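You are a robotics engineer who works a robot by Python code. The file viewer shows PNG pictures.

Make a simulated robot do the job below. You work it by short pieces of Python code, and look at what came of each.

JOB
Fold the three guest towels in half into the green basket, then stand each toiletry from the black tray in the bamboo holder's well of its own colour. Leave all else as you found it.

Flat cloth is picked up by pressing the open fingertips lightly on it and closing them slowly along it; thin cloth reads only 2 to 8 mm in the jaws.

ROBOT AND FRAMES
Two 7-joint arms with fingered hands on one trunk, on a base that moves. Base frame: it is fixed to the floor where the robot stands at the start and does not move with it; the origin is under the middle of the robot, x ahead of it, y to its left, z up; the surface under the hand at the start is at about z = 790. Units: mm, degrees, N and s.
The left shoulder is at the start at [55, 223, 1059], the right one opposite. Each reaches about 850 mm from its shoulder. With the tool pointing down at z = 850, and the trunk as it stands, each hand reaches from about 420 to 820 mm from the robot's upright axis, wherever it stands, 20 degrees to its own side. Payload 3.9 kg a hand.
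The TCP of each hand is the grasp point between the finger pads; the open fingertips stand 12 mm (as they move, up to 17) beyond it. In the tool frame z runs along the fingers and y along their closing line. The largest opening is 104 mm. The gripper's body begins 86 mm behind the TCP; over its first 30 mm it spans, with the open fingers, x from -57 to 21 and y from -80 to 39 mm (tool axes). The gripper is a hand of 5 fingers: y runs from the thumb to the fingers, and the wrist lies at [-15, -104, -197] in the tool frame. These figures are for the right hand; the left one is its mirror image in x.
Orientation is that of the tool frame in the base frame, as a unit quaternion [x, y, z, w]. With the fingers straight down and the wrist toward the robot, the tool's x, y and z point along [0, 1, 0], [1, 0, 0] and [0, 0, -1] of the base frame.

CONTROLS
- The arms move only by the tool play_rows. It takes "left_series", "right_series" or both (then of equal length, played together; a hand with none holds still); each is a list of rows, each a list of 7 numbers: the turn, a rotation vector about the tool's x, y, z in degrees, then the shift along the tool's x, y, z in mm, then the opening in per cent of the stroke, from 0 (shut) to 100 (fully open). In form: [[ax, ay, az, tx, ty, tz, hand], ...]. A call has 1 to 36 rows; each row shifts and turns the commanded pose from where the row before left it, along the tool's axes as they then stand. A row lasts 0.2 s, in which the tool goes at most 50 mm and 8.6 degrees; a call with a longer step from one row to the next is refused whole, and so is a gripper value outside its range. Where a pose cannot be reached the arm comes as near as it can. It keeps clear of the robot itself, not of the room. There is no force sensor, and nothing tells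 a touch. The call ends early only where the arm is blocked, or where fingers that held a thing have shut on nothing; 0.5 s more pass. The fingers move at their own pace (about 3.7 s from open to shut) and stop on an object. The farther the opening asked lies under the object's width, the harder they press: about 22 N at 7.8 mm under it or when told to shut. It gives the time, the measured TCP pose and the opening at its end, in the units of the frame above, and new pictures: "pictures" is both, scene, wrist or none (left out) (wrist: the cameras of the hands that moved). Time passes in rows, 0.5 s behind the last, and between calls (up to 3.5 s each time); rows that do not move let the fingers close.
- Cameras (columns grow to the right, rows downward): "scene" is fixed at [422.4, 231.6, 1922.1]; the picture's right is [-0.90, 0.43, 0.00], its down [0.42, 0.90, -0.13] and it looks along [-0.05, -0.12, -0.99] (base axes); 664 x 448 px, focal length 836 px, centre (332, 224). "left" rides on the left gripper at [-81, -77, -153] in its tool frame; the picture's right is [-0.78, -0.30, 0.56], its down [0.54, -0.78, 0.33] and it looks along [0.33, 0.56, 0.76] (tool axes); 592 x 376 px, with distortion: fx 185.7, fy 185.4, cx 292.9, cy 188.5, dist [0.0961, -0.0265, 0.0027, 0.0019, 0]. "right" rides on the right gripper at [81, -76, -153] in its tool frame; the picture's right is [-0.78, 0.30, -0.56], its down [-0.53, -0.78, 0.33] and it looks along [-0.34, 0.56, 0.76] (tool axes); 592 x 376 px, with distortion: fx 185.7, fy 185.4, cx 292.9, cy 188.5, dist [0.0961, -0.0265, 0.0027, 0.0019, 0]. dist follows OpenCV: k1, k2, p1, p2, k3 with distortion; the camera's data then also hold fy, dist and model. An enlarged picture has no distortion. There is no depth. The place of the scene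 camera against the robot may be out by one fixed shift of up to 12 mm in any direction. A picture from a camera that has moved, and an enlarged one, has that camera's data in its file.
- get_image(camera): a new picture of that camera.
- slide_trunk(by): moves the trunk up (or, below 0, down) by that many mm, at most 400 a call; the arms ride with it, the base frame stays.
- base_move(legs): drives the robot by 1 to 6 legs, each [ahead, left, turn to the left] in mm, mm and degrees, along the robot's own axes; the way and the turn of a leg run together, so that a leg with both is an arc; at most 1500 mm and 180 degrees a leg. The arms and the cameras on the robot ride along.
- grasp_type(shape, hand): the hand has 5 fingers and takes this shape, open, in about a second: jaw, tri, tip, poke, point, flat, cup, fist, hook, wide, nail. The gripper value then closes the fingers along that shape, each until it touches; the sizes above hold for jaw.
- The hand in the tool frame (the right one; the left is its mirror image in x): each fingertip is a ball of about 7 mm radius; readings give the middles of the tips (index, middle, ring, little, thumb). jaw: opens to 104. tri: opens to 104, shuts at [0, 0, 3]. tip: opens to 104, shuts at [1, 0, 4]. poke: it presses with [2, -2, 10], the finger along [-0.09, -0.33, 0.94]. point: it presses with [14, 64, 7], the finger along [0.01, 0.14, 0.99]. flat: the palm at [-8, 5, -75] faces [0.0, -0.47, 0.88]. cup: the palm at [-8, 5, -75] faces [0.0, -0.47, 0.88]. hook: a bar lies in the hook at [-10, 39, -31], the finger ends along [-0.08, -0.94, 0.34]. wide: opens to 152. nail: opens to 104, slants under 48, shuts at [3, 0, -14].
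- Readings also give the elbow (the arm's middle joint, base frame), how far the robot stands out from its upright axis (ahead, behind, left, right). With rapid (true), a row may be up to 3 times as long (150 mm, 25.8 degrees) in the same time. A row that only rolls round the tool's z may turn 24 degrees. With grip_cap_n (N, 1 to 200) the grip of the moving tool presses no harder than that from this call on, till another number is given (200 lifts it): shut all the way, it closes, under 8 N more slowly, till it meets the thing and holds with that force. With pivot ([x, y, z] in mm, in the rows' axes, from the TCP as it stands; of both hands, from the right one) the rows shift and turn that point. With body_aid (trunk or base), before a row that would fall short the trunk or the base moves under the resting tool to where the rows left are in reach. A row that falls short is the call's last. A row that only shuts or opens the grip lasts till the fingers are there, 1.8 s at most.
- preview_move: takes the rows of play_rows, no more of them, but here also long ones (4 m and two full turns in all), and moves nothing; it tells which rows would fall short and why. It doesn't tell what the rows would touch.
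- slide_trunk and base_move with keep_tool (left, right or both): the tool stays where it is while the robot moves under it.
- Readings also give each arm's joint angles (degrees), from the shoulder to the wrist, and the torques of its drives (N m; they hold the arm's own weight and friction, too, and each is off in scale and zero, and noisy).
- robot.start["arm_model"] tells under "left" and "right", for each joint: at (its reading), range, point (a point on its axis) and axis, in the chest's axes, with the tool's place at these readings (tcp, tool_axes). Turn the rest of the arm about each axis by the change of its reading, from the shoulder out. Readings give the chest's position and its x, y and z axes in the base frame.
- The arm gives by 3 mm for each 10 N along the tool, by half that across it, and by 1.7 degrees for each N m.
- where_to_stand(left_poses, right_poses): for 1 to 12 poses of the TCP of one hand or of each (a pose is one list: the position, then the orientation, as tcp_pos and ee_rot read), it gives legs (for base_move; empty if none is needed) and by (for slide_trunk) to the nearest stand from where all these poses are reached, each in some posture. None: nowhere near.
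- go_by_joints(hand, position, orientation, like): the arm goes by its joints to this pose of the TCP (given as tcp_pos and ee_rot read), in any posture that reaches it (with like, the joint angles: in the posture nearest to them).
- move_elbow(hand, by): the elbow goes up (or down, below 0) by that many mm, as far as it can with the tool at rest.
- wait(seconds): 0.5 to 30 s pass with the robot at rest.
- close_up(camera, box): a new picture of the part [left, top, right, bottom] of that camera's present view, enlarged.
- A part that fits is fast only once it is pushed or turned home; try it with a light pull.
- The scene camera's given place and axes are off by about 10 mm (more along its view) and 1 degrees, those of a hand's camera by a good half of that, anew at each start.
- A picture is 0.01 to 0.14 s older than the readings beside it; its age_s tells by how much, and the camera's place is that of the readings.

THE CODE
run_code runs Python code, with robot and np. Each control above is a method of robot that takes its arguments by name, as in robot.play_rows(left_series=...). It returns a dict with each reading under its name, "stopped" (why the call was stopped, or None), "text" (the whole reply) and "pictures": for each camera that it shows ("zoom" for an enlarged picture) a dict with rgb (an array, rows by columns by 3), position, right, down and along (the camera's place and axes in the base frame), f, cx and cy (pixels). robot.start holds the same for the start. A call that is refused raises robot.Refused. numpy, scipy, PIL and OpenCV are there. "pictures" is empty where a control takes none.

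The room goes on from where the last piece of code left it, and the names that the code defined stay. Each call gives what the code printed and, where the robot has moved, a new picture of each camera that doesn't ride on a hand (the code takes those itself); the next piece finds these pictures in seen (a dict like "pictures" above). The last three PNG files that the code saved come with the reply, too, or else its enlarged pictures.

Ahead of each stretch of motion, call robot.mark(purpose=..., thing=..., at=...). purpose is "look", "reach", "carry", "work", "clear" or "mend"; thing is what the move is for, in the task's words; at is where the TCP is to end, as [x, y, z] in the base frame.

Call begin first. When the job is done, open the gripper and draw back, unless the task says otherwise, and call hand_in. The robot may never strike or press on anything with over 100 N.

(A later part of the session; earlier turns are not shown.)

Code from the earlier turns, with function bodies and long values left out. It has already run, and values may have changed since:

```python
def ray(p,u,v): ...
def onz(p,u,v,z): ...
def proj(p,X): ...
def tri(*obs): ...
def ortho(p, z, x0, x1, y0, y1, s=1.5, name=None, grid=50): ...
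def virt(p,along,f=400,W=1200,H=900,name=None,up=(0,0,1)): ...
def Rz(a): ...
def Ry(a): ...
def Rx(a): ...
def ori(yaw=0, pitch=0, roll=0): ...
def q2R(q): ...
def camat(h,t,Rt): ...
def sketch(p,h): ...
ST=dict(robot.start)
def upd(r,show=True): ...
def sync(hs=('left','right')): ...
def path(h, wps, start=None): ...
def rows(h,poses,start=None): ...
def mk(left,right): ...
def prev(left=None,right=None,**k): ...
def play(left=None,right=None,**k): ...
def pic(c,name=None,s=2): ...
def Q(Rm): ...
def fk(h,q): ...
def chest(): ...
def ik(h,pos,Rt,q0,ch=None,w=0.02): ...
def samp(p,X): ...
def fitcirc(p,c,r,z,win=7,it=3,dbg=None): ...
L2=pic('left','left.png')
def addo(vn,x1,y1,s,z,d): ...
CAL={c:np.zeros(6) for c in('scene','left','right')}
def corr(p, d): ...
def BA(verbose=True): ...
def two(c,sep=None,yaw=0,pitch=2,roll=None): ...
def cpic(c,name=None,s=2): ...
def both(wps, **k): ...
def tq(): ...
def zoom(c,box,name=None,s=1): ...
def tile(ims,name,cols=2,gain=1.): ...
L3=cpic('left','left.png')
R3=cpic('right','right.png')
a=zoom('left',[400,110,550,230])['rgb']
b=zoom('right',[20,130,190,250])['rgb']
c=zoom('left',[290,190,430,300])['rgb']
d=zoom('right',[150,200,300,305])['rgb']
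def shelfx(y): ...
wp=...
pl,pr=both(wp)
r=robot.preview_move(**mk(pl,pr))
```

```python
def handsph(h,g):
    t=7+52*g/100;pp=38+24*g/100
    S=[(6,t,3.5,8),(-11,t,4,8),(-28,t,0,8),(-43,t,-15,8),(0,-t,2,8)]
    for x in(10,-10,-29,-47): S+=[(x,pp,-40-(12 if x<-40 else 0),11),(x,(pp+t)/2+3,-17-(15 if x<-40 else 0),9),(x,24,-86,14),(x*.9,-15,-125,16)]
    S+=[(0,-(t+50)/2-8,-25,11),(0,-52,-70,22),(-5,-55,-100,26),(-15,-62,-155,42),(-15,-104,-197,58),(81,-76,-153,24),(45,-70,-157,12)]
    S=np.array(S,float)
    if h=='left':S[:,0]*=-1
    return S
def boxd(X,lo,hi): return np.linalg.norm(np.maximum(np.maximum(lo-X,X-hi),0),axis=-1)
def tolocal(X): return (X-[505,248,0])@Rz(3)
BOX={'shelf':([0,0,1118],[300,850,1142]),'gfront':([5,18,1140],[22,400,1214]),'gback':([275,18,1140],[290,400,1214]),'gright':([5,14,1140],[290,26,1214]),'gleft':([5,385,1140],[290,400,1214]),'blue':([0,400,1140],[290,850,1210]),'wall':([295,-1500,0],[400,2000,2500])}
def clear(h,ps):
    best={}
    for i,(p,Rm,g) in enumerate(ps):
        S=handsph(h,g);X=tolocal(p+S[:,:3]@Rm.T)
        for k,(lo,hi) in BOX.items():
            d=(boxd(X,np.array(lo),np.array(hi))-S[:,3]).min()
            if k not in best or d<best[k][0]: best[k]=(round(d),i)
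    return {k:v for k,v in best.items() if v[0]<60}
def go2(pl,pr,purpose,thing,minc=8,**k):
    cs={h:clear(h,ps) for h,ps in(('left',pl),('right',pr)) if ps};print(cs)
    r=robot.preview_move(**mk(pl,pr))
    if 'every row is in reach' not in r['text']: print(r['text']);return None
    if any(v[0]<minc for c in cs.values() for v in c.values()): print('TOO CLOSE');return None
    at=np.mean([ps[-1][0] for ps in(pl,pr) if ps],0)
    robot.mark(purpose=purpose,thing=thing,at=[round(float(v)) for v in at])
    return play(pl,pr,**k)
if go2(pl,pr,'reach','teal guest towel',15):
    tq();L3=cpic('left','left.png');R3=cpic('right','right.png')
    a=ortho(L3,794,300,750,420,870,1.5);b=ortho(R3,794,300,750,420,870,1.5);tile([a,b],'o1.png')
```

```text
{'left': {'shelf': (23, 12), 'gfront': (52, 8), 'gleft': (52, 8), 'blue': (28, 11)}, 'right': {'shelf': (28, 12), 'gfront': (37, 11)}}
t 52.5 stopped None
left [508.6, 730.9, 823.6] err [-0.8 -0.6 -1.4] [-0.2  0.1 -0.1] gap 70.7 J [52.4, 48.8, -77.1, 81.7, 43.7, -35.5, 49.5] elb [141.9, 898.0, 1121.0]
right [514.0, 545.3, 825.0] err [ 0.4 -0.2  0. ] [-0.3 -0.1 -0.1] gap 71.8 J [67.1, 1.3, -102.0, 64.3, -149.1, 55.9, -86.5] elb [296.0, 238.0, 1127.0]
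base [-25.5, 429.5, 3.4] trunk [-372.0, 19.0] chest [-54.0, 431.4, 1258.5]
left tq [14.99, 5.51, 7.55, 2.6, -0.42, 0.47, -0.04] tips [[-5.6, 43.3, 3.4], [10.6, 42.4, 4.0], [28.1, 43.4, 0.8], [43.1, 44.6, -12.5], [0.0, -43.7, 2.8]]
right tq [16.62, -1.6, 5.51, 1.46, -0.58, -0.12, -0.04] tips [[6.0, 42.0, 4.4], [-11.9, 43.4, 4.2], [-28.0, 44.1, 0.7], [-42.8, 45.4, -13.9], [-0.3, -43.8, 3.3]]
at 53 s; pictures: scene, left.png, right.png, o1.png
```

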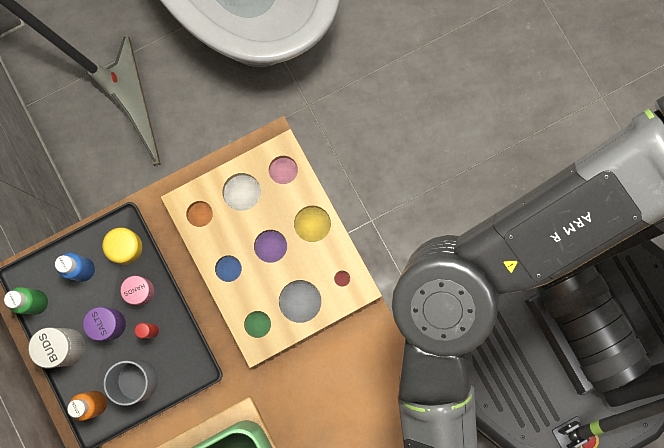

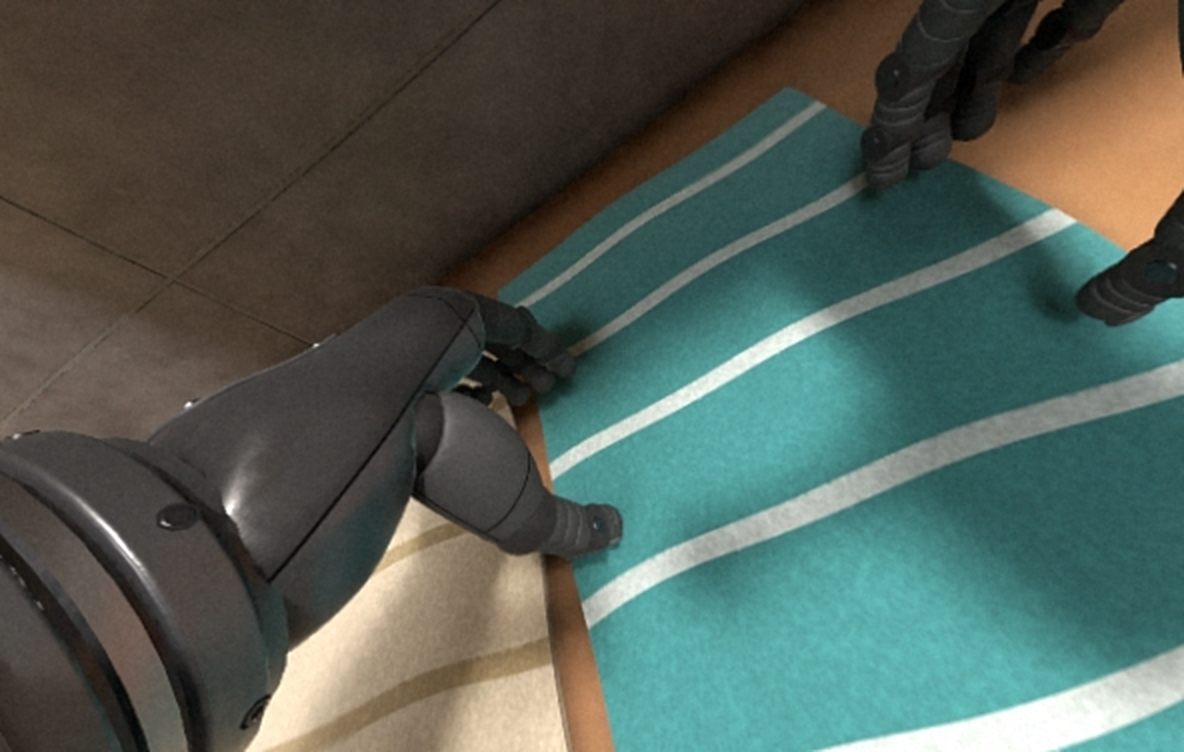

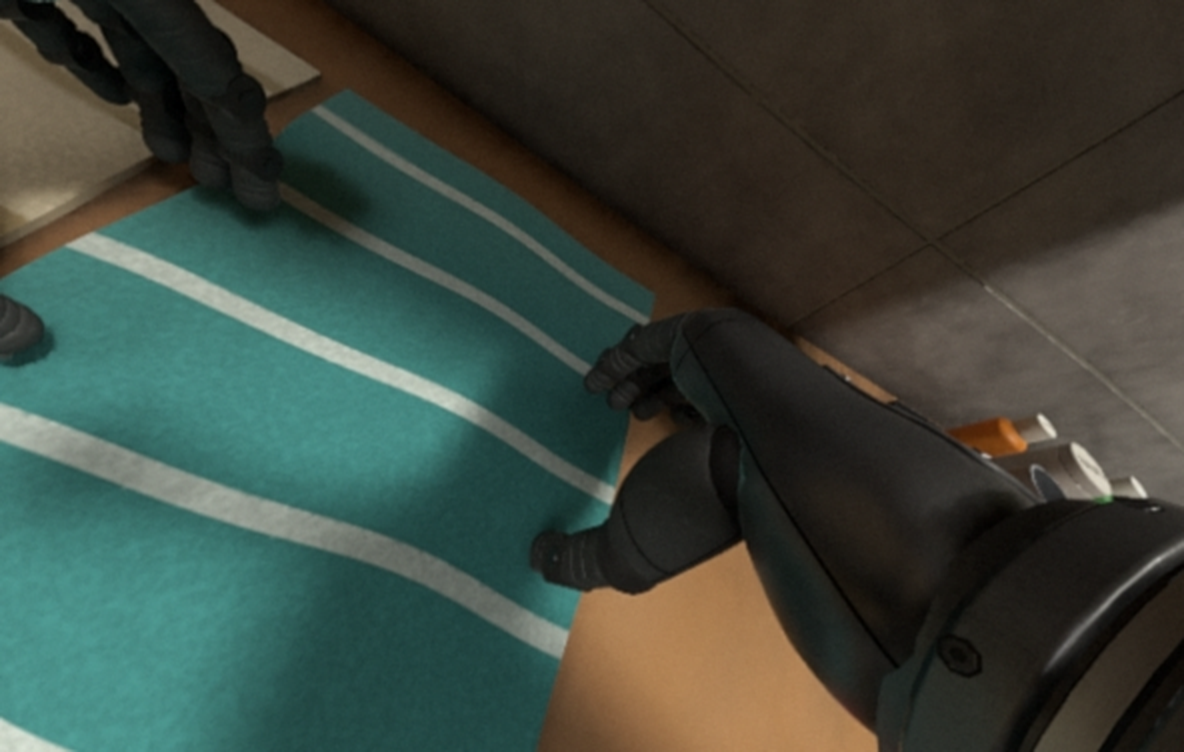

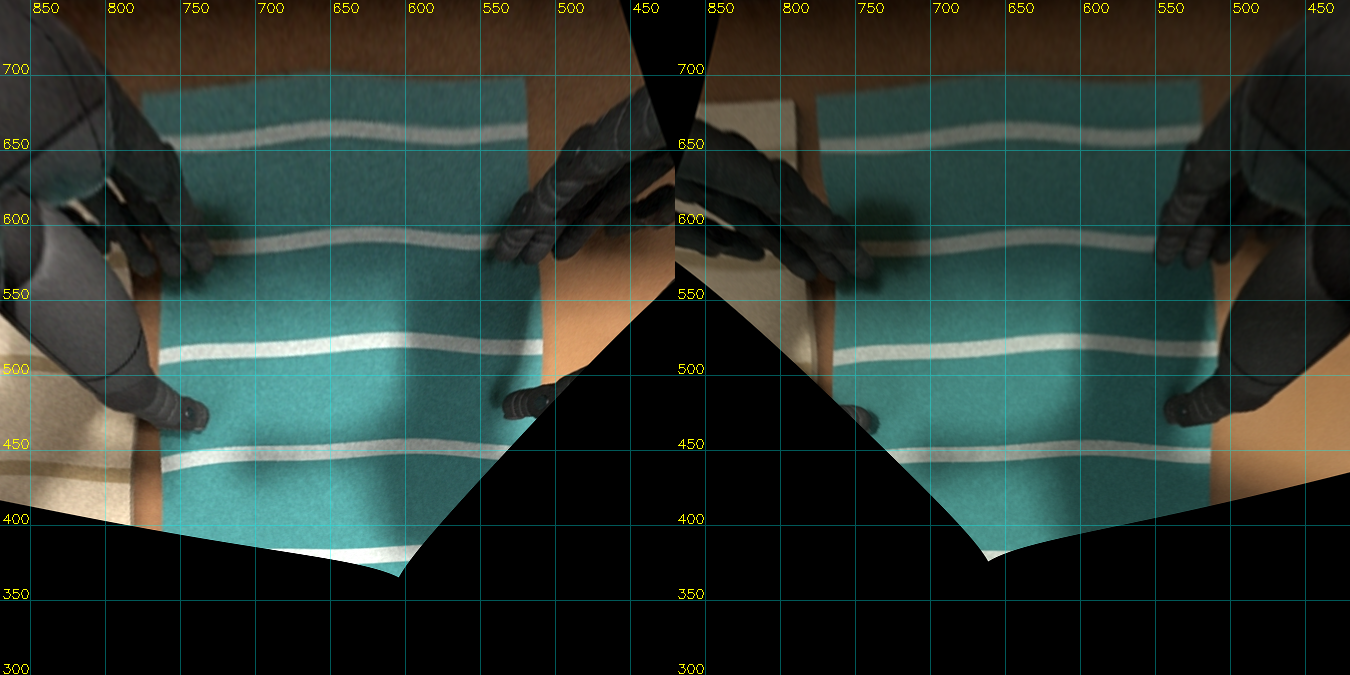

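```python
c=(512.5,638,803.2)
robot.mark(purpose='work',thing='teal guest towel',at=list(c))
play(*both([((512.5,638,809),1.3,2,70,2),(c,1.3,2,70,3),(c,1.3,2,0,14),(c,1.3,2,0,2)]));tq()
L3=cpic('left');R3=cpic('right')
a=ortho(L3,796,300,750,420,870,1.5);b=ortho(R3,796,300,750,420,870,1.5);tile([a,b],'o1.png')
if min(ST['left_finger_gap'],ST['right_finger_gap'])>2:
    play(*both([((512.5,638,850),1.3,2,0,6)]))
    L3=cpic('left','left.png');R3=cpic('right','right.png')
```

```text
t 60.3 stopped None
left [511.8, 730.4, 807.0] err [ 1.4 -0.6  3.8] [-0.3 -0.4 -0.2] gap 12.4 J [52.1, 47.2, -78.9, 78.3, 42.8, -32.4, 50.3] elb [147.0, 892.0, 1116.0]
right [516.0, 545.2, 806.9] err [1.4 0.2 3.7] [-0.3 -0.3  0.1] gap 9.8 J [65.4, -0.1, -102.8, 60.3, -150.0, 53.1, -86.7] elb [291.0, 246.0, 1118.0]
base [-25.4, 429.5, 3.4] trunk [-372.0, 19.0] chest [-55.2, 430.9, 1258.1]
left tq [10.42, 5.75, 3.95, 2.18, 0.05, -0.41, -0.16] tips [[-5.4, 13.9, 3.8], [10.8, 16.8, 4.3], [27.0, 9.4, 0.3], [41.5, 10.9, -12.2], [-2.3, -2.1, -0.7]]
right tq [11.76, -0.41, 3.1, 1.28, 0.34, 0.38, -0.06] tips [[6.5, 13.3, 4.5], [-10.6, 14.7, 3.9], [-27.7, 9.8, 0.6], [-42.3, 10.0, -12.3], [1.6, -2.1, -0.5]]
t 62.0 stopped None
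left [510.0, 730.6, 848.9] err [-0.4 -0.4 -1.1] [-0.2  0.1 -0.1] gap 8.5 J [55.1, 50.5, -77.6, 84.9, 45.5, -38.1, 49.6] elb [142.0, 905.0, 1134.0]
right [514.9, 544.6, 850.4] err [ 0.3 -0.4  0.4] [-0.3  0.  -0.1] gap 8.8 J [68.9, 2.8, -99.8, 68.1, -147.6, 58.9, -88.2] elb [301.0, 230.0, 1137.0]
base [-25.5, 429.5, 3.4] trunk [-372.0, 19.0] chest [-54.1, 431.4, 1258.3]
at 62 s; pictures: scene, o1.png, left.png, right.png
```

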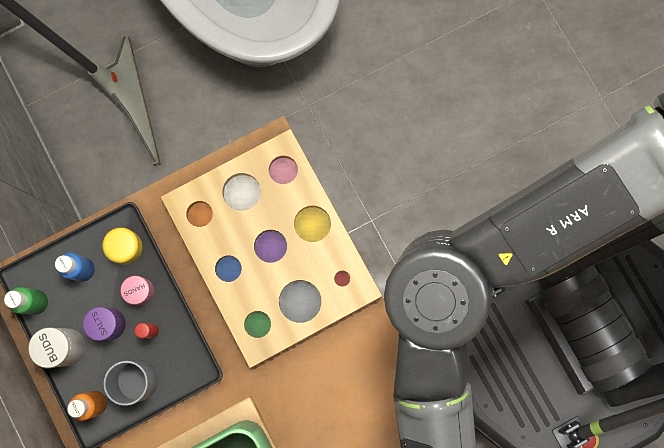

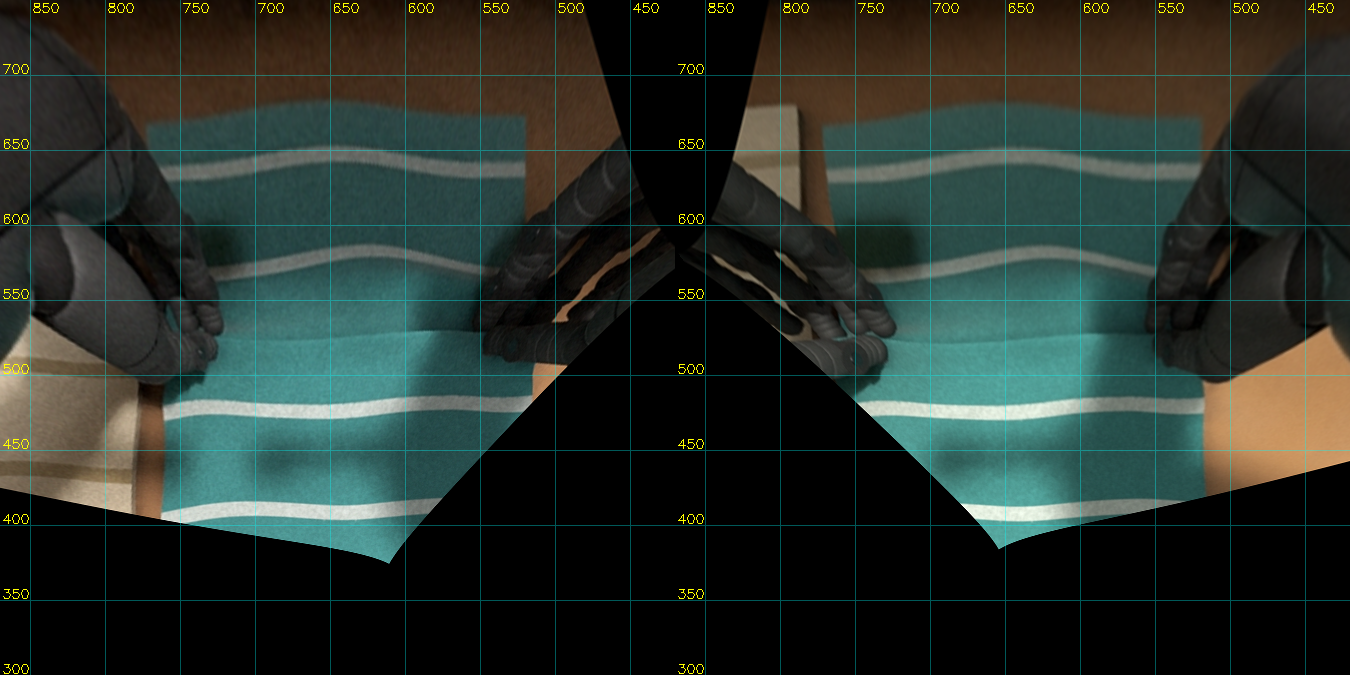

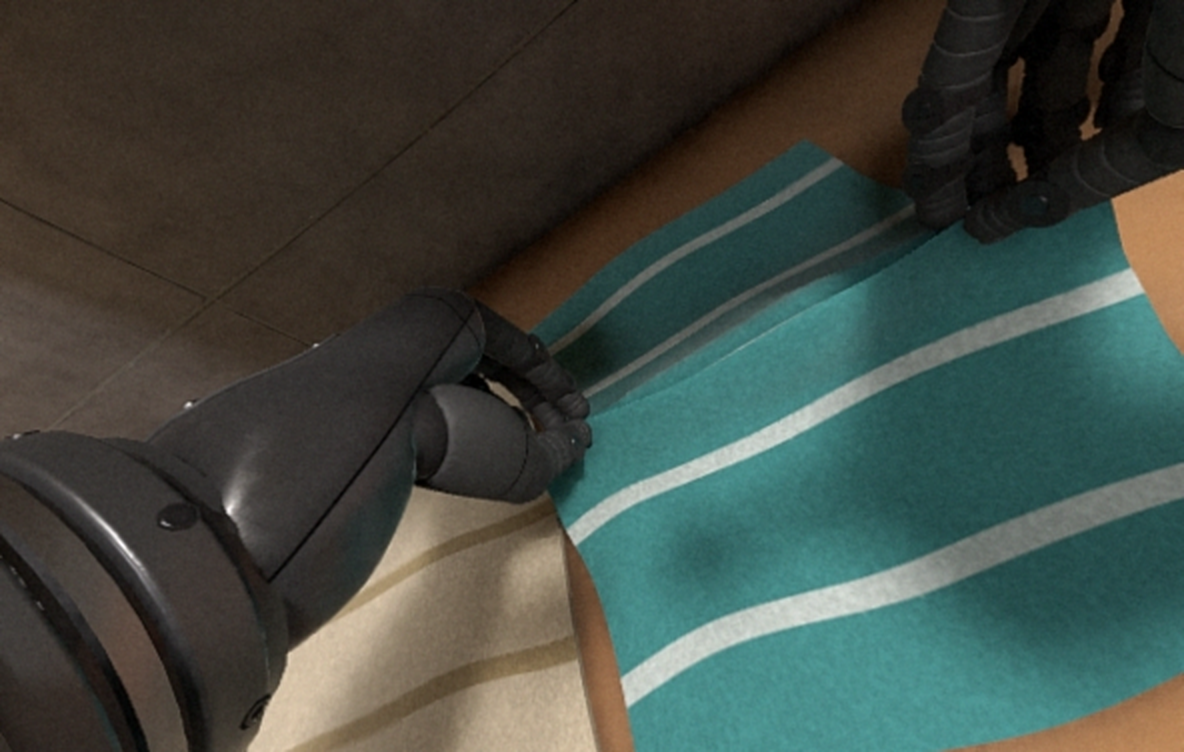

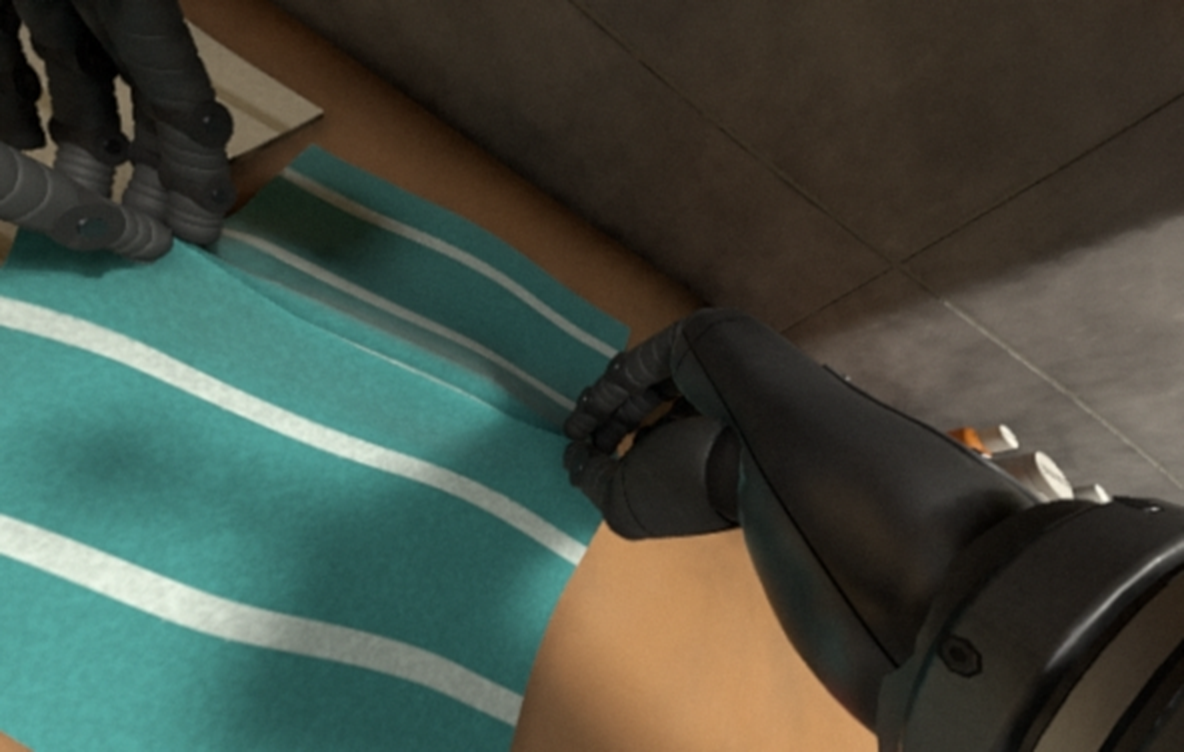

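```python
pl,pr=both([((497,638,900),1.3,4,0,3),((460,636,965),1.3,10,0,3),((412,620,1040),1.5,14,0,4),((412,530,1180),2,18,0,6),((450,465,1295),2.5,22,0,6),((540,458,1308),2.7,27,0,6),((630,458,1278),2.7,29,0,7)])
if go2(pl,pr,'carry','teal guest towel',15):
    L3=cpic('left','left.png');R3=cpic('right','right.png')
    a=ortho(L3,1152,480,850,230,700,1.4);b=ortho(R3,1152,480,850,230,700,1.4);tile([a,b],'o1.png')
```

```text
{'left': {'shelf': (34, 11), 'gfront': (45, 13), 'gleft': (45, 13), 'blue': (35, 11)}, 'right': {'shelf': (39, 10), 'gfront': (45, 11)}}
t 70.3 stopped None
left [626.1, 553.1, 1277.2] err [ 0.5  2.2 -0.8] [-0.2  0.3 -0.1] gap 7.9 J [90.8, 26.5, -65.2, 85.3, 39.1, -69.3, 56.5] elb [264.0, 801.0, 1271.0]
right [635.0, 365.8, 1278.6] err [0.6 0.7 0.6] [-0.2  0.1  0.1] gap 7.3 J [98.6, 31.1, -77.2, 86.9, -135.6, 64.7, -117.2] elb [292.0, 73.0, 1306.0]
base [-25.5, 429.5, 3.4] trunk [-372.0, 19.0] chest [-53.2, 429.3, 1258.2]
at 70 s; pictures: scene, left.png, right.png, o1.png
```

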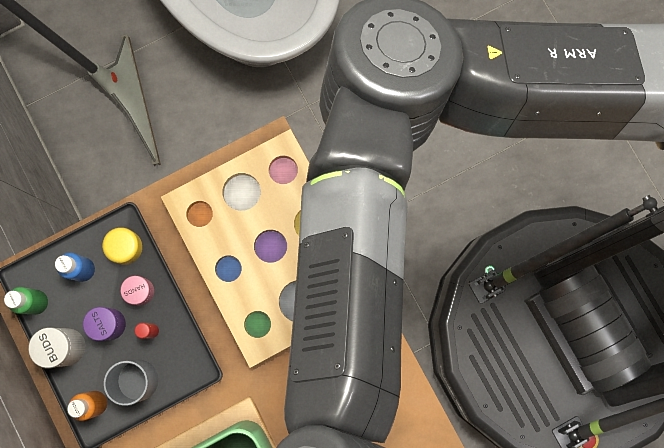

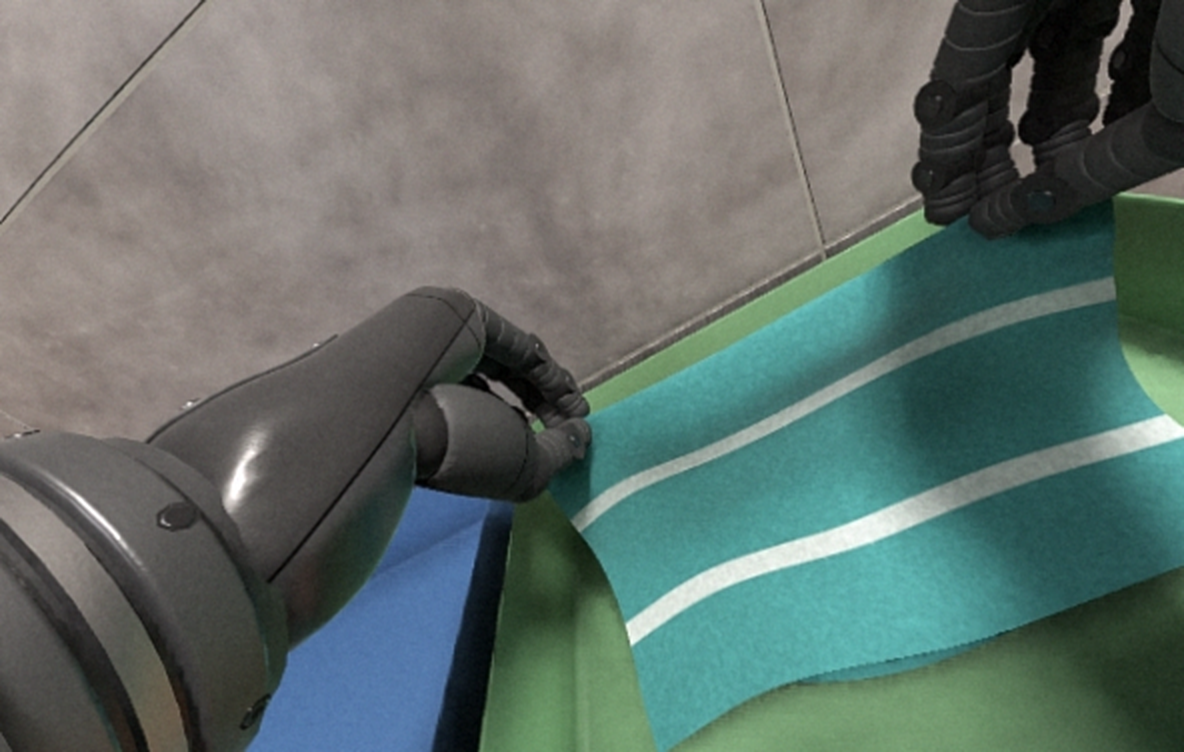

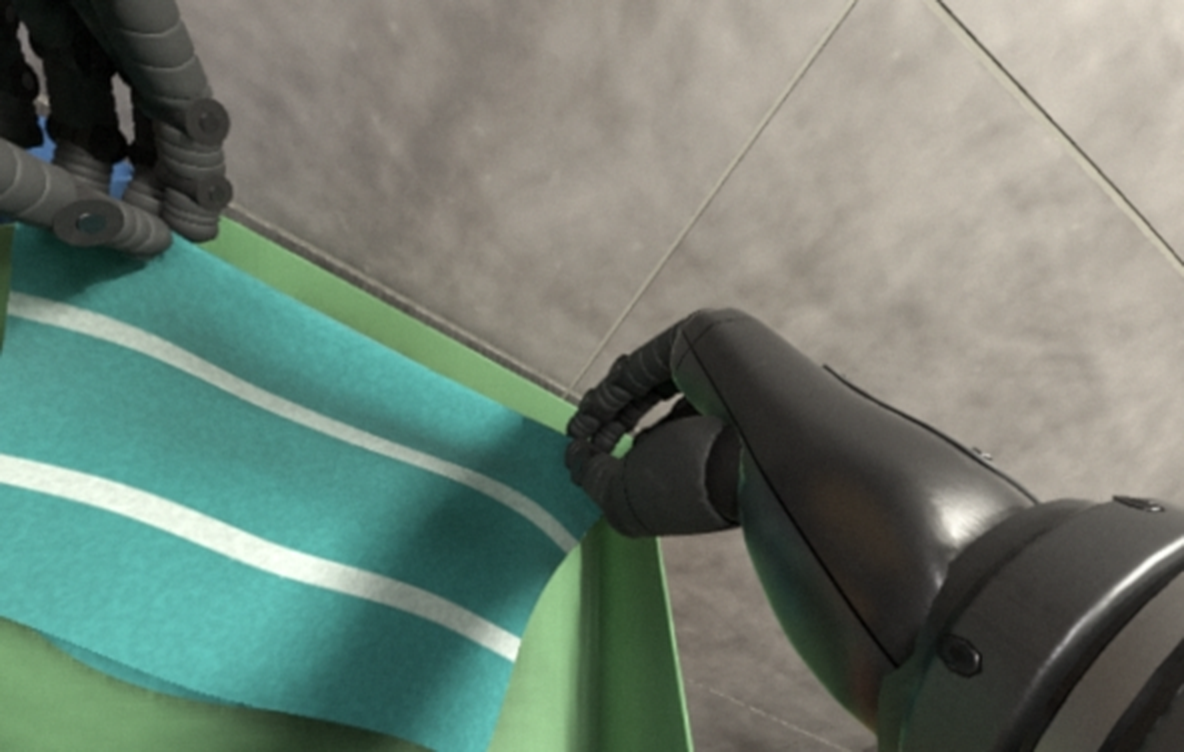

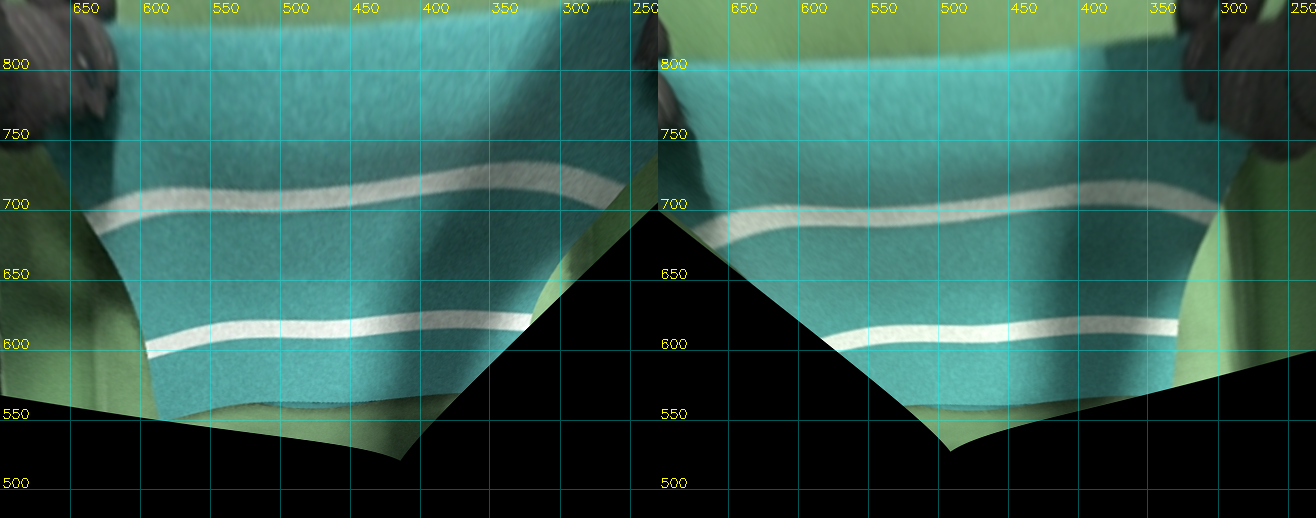

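```python
pl,pr=both([((668,458,1243),2.7,29,0,4),((695,458,1210),2.7,28,0,3),((708,458,1189),2.7,28,0,3)])
if go2(pl,pr,'carry','teal guest towel',8):
    pl,pr=both([((708,458,1192),2.7,28,24,5),((702,458,1228),2.7,27,30,3),((590,458,1305),2.7,18,40,5)])
    go2(pl,pr,'clear','teal guest towel',8)
    L3=cpic('left','left.png');R3=cpic('right','right.png')
    a=ortho(L3,1162,480,850,230,700,1.4);b=ortho(R3,1162,480,850,230,700,1.4);tile([a,b],'o1.png')
```

```text
{'left': {'shelf': (34, 9), 'gfront': (39, 9), 'gback': (35, 9), 'gleft': (34, 9), 'blue': (49, 9), 'wall': (53, 9)}, 'right': {'shelf': (34, 9), 'gfront': (39, 9), 'gback': (36, 9), 'gright': (21, 9), 'wall': (54, 9)}}
t 73.5 stopped None
left [703.3, 552.4, 1188.5] err [-0.3  1.5 -0.5] [-0.2 -0.   0.2] gap 7.9 J [84.5, 19.1, -68.3, 65.8, 34.5, -53.5, 53.1] elb [280.0, 761.0, 1235.0]
right [713.6, 365.5, 1188.7] err [ 1.2  0.4 -0.3] [ 0.1 -0.1  0.2] gap 7.3 J [90.6, 24.2, -80.4, 67.8, -139.5, 49.2, -120.8] elb [310.0, 110.0, 1265.0]
base [-25.5, 429.5, 3.4] trunk [-372.0, 19.0] chest [-52.6, 429.1, 1258.0]
{'left': {'shelf': (31, 3), 'gfront': (39, 0), 'gback': (28, 4), 'gleft': (34, 0), 'blue': (50, 0), 'wall': (47, 4)}, 'right': {'shelf': (31, 3), 'gfront': (39, 0), 'gback': (29, 4), 'gright': (22, 0), 'wall': (48, 4)}}
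t 77.8 stopped None
left [584.3, 552.2, 1305.2] err [-1.3  1.3  0.2] [-0.4  0.1  0.2] gap 40.4 J [97.7, 25.6, -64.0, 83.5, 52.8, -81.0, 53.6] elb [262.0, 796.0, 1307.0]
right [593.6, 364.7, 1305.9] err [-0.8 -0.4  0.9] [ 0.1 -0.2 -0.1] gap 40.4 J [104.2, 29.8, -74.3, 84.9, -121.2, 75.9, -122.5] elb [288.0, 79.0, 1335.0]
base [-25.5, 429.5, 3.4] trunk [-372.0, 19.0] chest [-53.7, 429.2, 1257.9]
at 78 s; pictures: scene, left.png, right.png, o1.png
```

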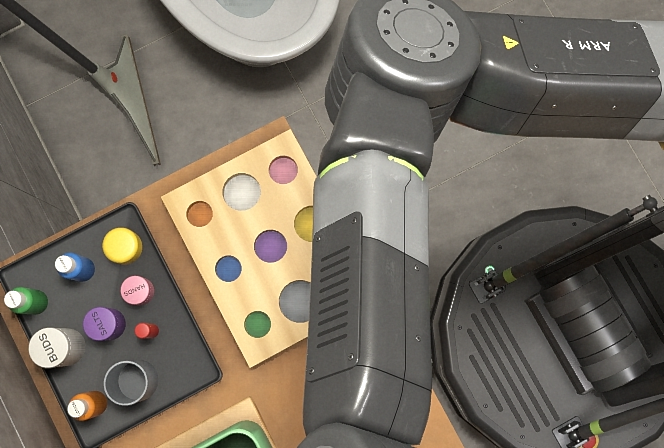

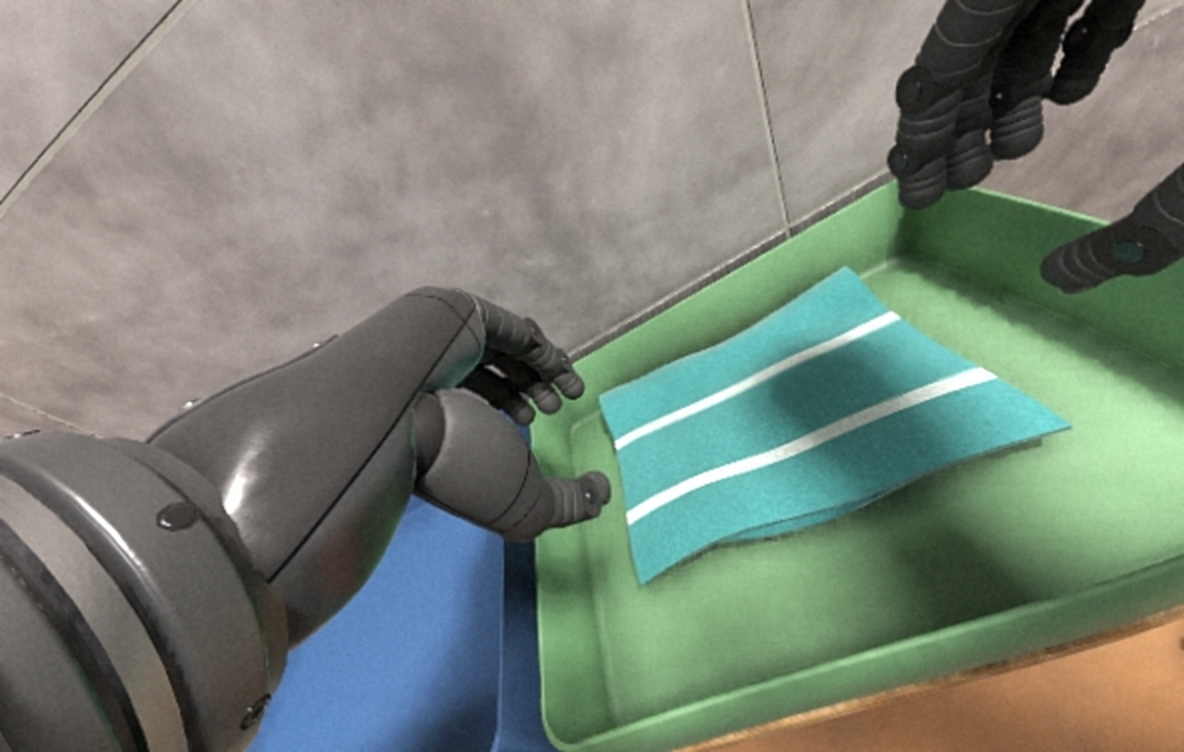

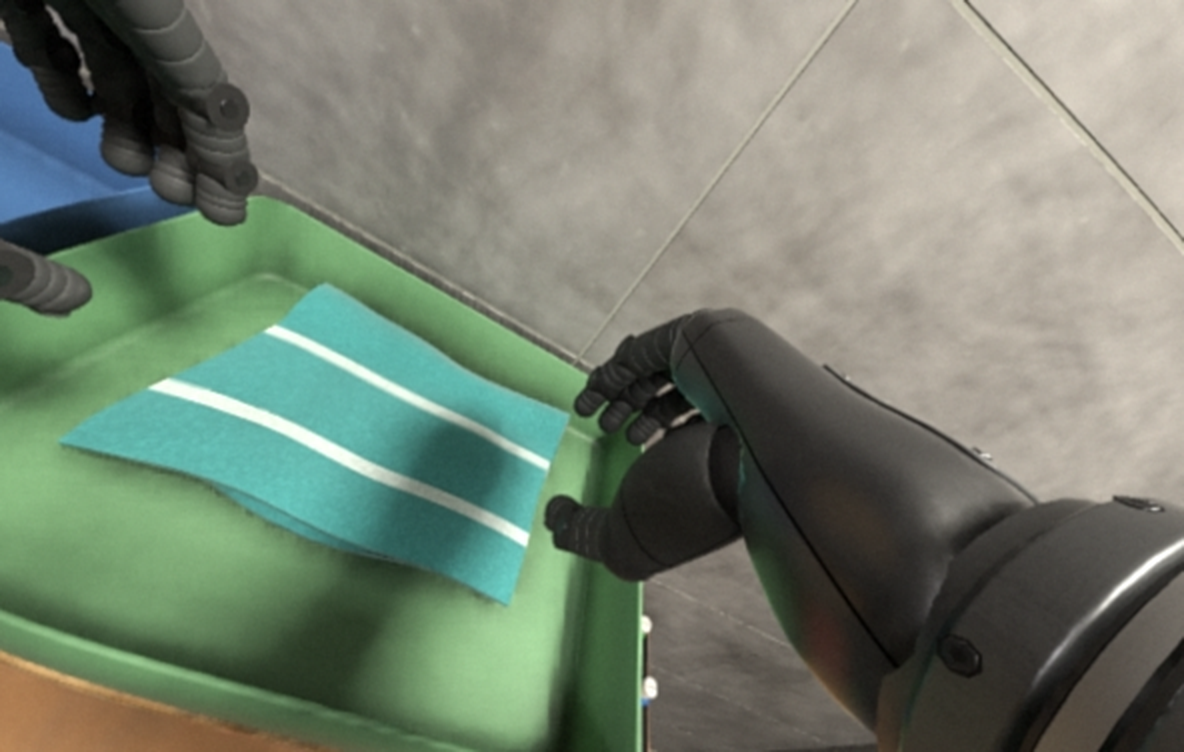

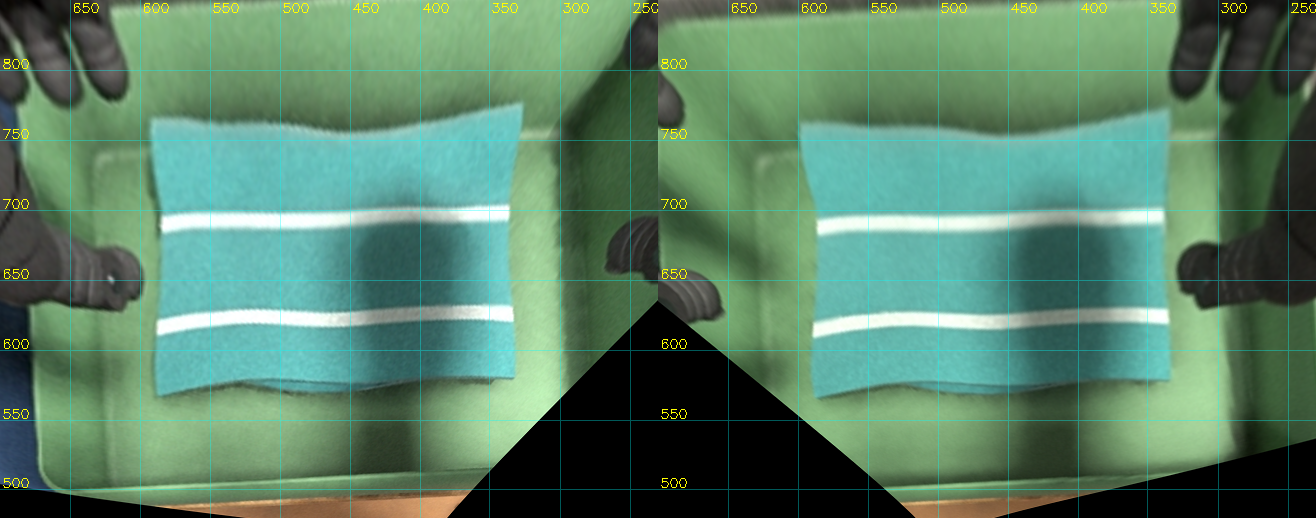

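```python
L2c=corr(L2,CAL['left'])
pts={k:onz(L2c,*proj(L2,[660-(r+.5)/2,1150-(c+.5)/2,785])[0],795).round(1) for k,(c,r) in dict(c0r=(722,670),c3r=(727,295),c2r=(718,441),c3l=(210,306),c2l=(207,452),c0l=(204,692)).items()};print(pts)
robot.mark(purpose='reach',thing='cream guest towel',at=[497,906,825])
r=robot.base_move(legs=[[0,300,0]]);upd(r);sync()
```

```text
{'c0r': array([318.8, 780. , 795. ]), 'c3r': array([502.7, 778.1, 795. ]), 'c2r': array([431.1, 782.3, 795. ]), 'c3l': array([ 496.1, 1031.2,  795. ]), 'c2l': array([ 424.7, 1032.5,  795. ]), 'c0l': array([ 307.2, 1033.8,  795. ])}
t 79.8 stopped None
left [566.3, 852.6, 1304.9] err [-1.930e+01  3.017e+02 -1.000e-01] [-0.5  0.2  0.5] gap 40.6 J [97.8, 25.2, -64.0, 83.3, 52.7, -81.1, 53.8] elb [244.0, 1090.0, 1308.0]
right [576.2, 665.9, 1306.0] err [-18.2 300.8   1. ] [-0.2  0.1  0.2] gap 40.4 J [104.2, 30.0, -74.2, 84.8, -120.8, 76.0, -122.7] elb [272.0, 374.0, 1335.0]
base [-43.2, 726.3, 3.5] trunk [-372.0, 19.0] chest [-71.3, 729.7, 1257.8]
at 80 s; pictures: scene
```

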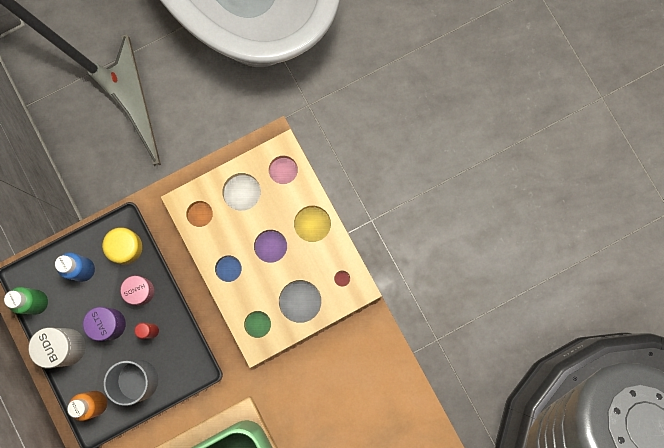

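```python
S2=pic('scene')
ZS={k:zoom('scene',b) for k,b in dict(tray=[0,195,230,448],t1=[0,215,170,330],t2=[10,300,180,430],hold=[150,120,390,375]).items()}
wp=[((414,830,1282),2.5,14,40,6),((385,892,1130),2,10,45,5),((400,905,1010),1.5,8,55,4),((476,905,880),1.3,3,70,5),((498,905,825),1.3,2,70,3)]
pl,pr=both(wp)
if go2(pl,pr,'reach','cream guest towel',15):
    tq();L3=cpic('left','left.png');R3=cpic('right','right.png')
    a=ortho(L3,794,300,750,680,1130,1.5);b=ortho(R3,794,300,750,680,1130,1.5);tile([a,b],'o1.png')
```

```text
{'left': {'shelf': (24, 12), 'blue': (28, 11)}, 'right': {'shelf': (29, 12), 'blue': (33, 11)}}
t 85.6 stopped None
left [498.9, 996.0, 825.4] err [ 3.  -2.   0.4] [-0.  -0.1 -0.1] gap 72.5 J [52.0, 44.9, -75.7, 81.7, 39.9, -38.9, 52.2] elb [135.0, 1178.0, 1111.0]
right [500.1, 810.6, 824.6] err [-0.  -1.4 -0.4] [0.2 0.2 0. ] gap 71.4 J [68.7, 6.3, -104.1, 68.9, -148.3, 54.3, -85.0] elb [284.0, 506.0, 1135.0]
base [-43.2, 726.3, 3.5] trunk [-372.0, 19.0] chest [-71.6, 725.7, 1258.6]
left tq [15.09, 4.88, 7.75, 2.86, -0.36, 0.5, -0.07] tips [[-5.9, 43.0, 4.1], [10.6, 43.0, 4.1], [27.1, 44.5, 0.2], [42.0, 43.5, -12.7], [-0.1, -44.0, 2.6]]
right tq [16.27, -0.94, 5.67, 1.39, -0.66, 0.02, -0.03] tips [[5.7, 43.4, 3.3], [-10.5, 42.8, 4.1], [-27.5, 44.6, 1.1], [-42.4, 44.8, -13.0], [0.4, -44.2, 3.1]]
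at 86 s; pictures: scene, left.png, right.png, o1.png
```

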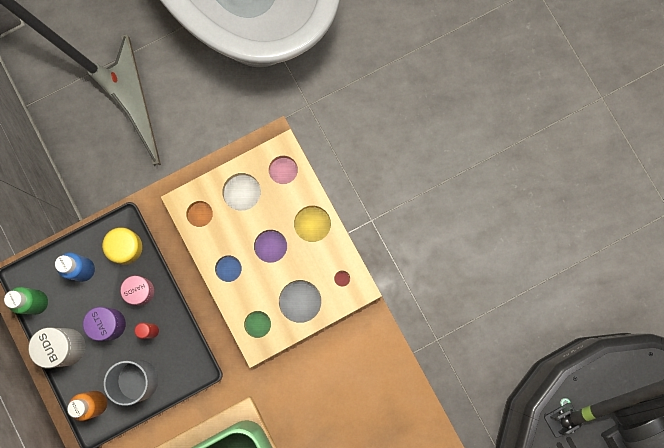

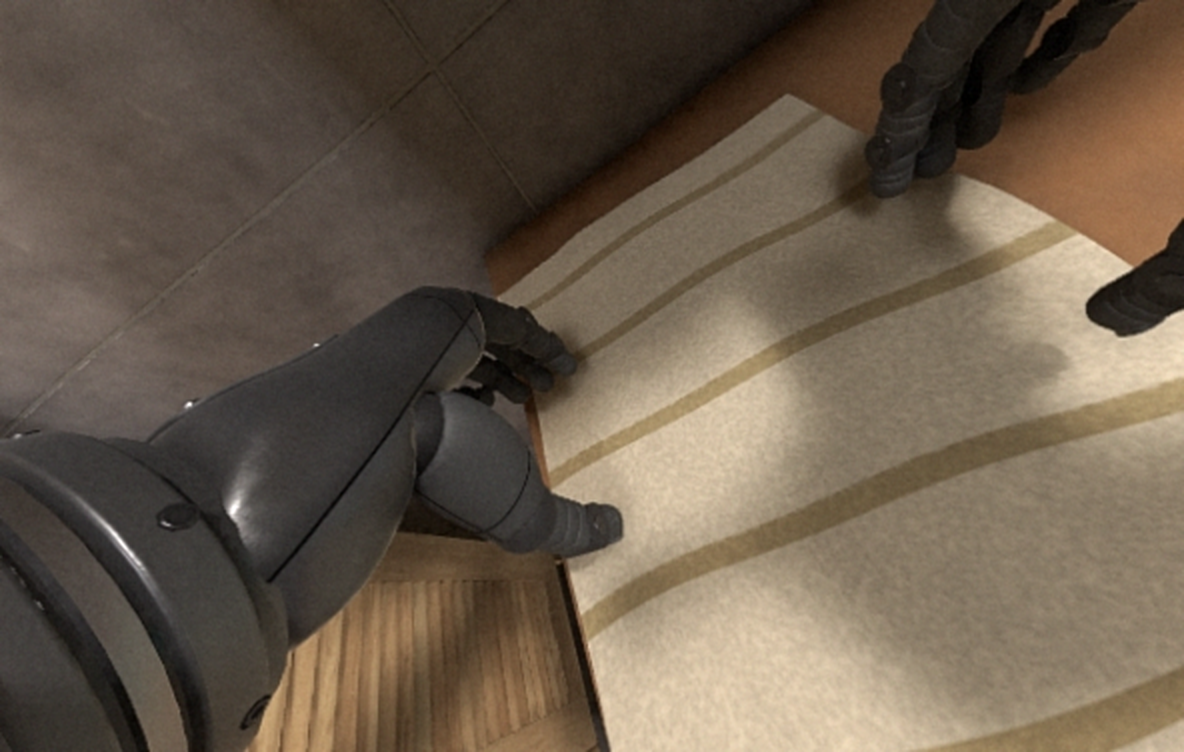

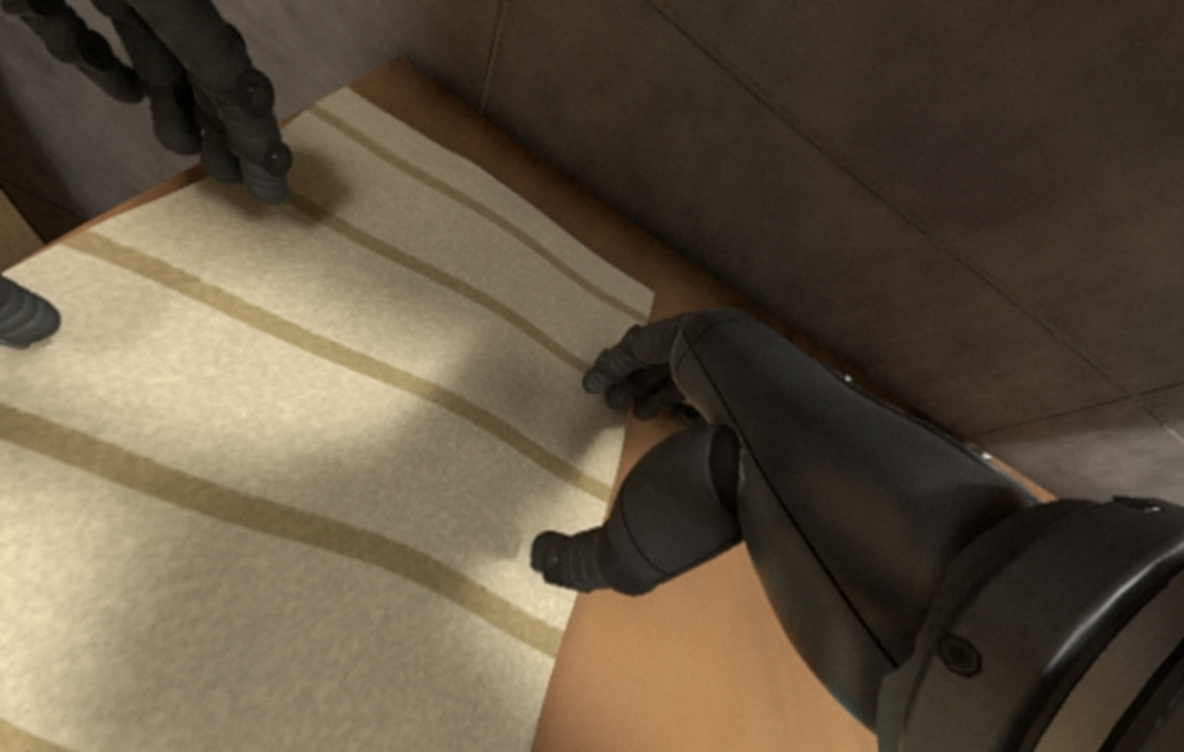

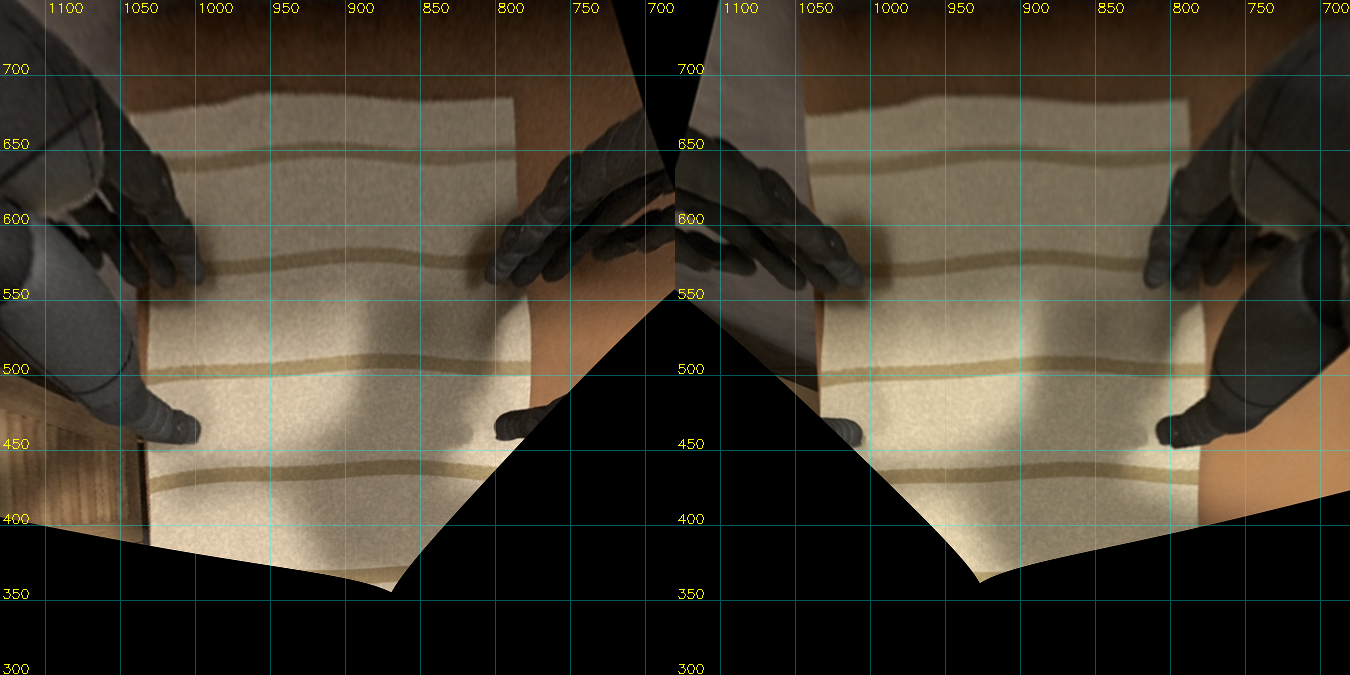

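```python
c=(497,906,802.6)
robot.mark(purpose='work',thing='cream guest towel',at=list(c))
play(*both([((497,906,809),1.3,2,70,2),(c,1.3,2,70,3),(c,1.3,2,0,14),(c,1.3,2,0,2)]));tq()
L3=cpic('left');R3=cpic('right')
a=ortho(L3,796,300,750,680,1130,1.5);b=ortho(R3,796,300,750,680,1130,1.5);tile([a,b],'o1.png')
if min(ST['left_finger_gap'],ST['right_finger_gap'])>2:
    play(*both([((497,906,850),1.3,2,0,6)]))
    L3=cpic('left','left.png');R3=cpic('right','right.png')
```

```text
t 92.9 stopped None
left [498.9, 996.2, 805.4] err [ 4.  -2.8  2.8] [-0.1 -0.4 -0.2] gap 11.0 J [50.2, 43.3, -75.6, 78.4, 38.6, -36.1, 51.9] elb [135.0, 1171.0, 1101.0]
right [500.1, 812.5, 805.6] err [ 1.  -0.5  3. ] [ 0.2 -0.1  0. ] gap 10.2 J [66.7, 4.7, -104.8, 65.1, -149.9, 52.0, -84.5] elb [279.0, 514.0, 1124.0]
base [-43.2, 726.3, 3.5] trunk [-372.0, 19.0] chest [-72.7, 725.1, 1258.6]
left tq [11.86, 5.7, 4.9, 1.89, -0.2, -0.26, -0.08] tips [[-6.6, 12.8, 4.2], [11.1, 13.7, 3.6], [27.9, 9.1, 0.5], [43.3, 9.9, -11.6], [-2.9, -2.9, -0.1]]
right tq [12.84, -0.54, 3.68, 1.5, 0.01, 0.0, -0.08] tips [[5.2, 13.8, 3.9], [-10.7, 12.6, 3.3], [-26.9, 9.1, 0.2], [-43.5, 9.6, -11.7], [2.0, -1.3, -1.1]]
t 95.5 stopped None
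left [497.5, 996.9, 849.6] err [ 2.6 -2.1 -0.4] [-0.  -0.1 -0.1] gap 8.2 J [53.1, 46.7, -74.1, 85.3, 41.5, -42.0, 51.5] elb [132.0, 1186.0, 1120.0]
right [501.1, 811.1, 849.3] err [ 2.  -1.9 -0.7] [0.2 0.2 0. ] gap 8.2 J [71.3, 7.4, -103.3, 72.3, -146.2, 56.6, -85.7] elb [289.0, 500.0, 1149.0]
base [-43.2, 726.3, 3.5] trunk [-372.0, 19.0] chest [-71.5, 725.8, 1258.6]
at 95 s; pictures: scene, o1.png, left.png, right.png
```

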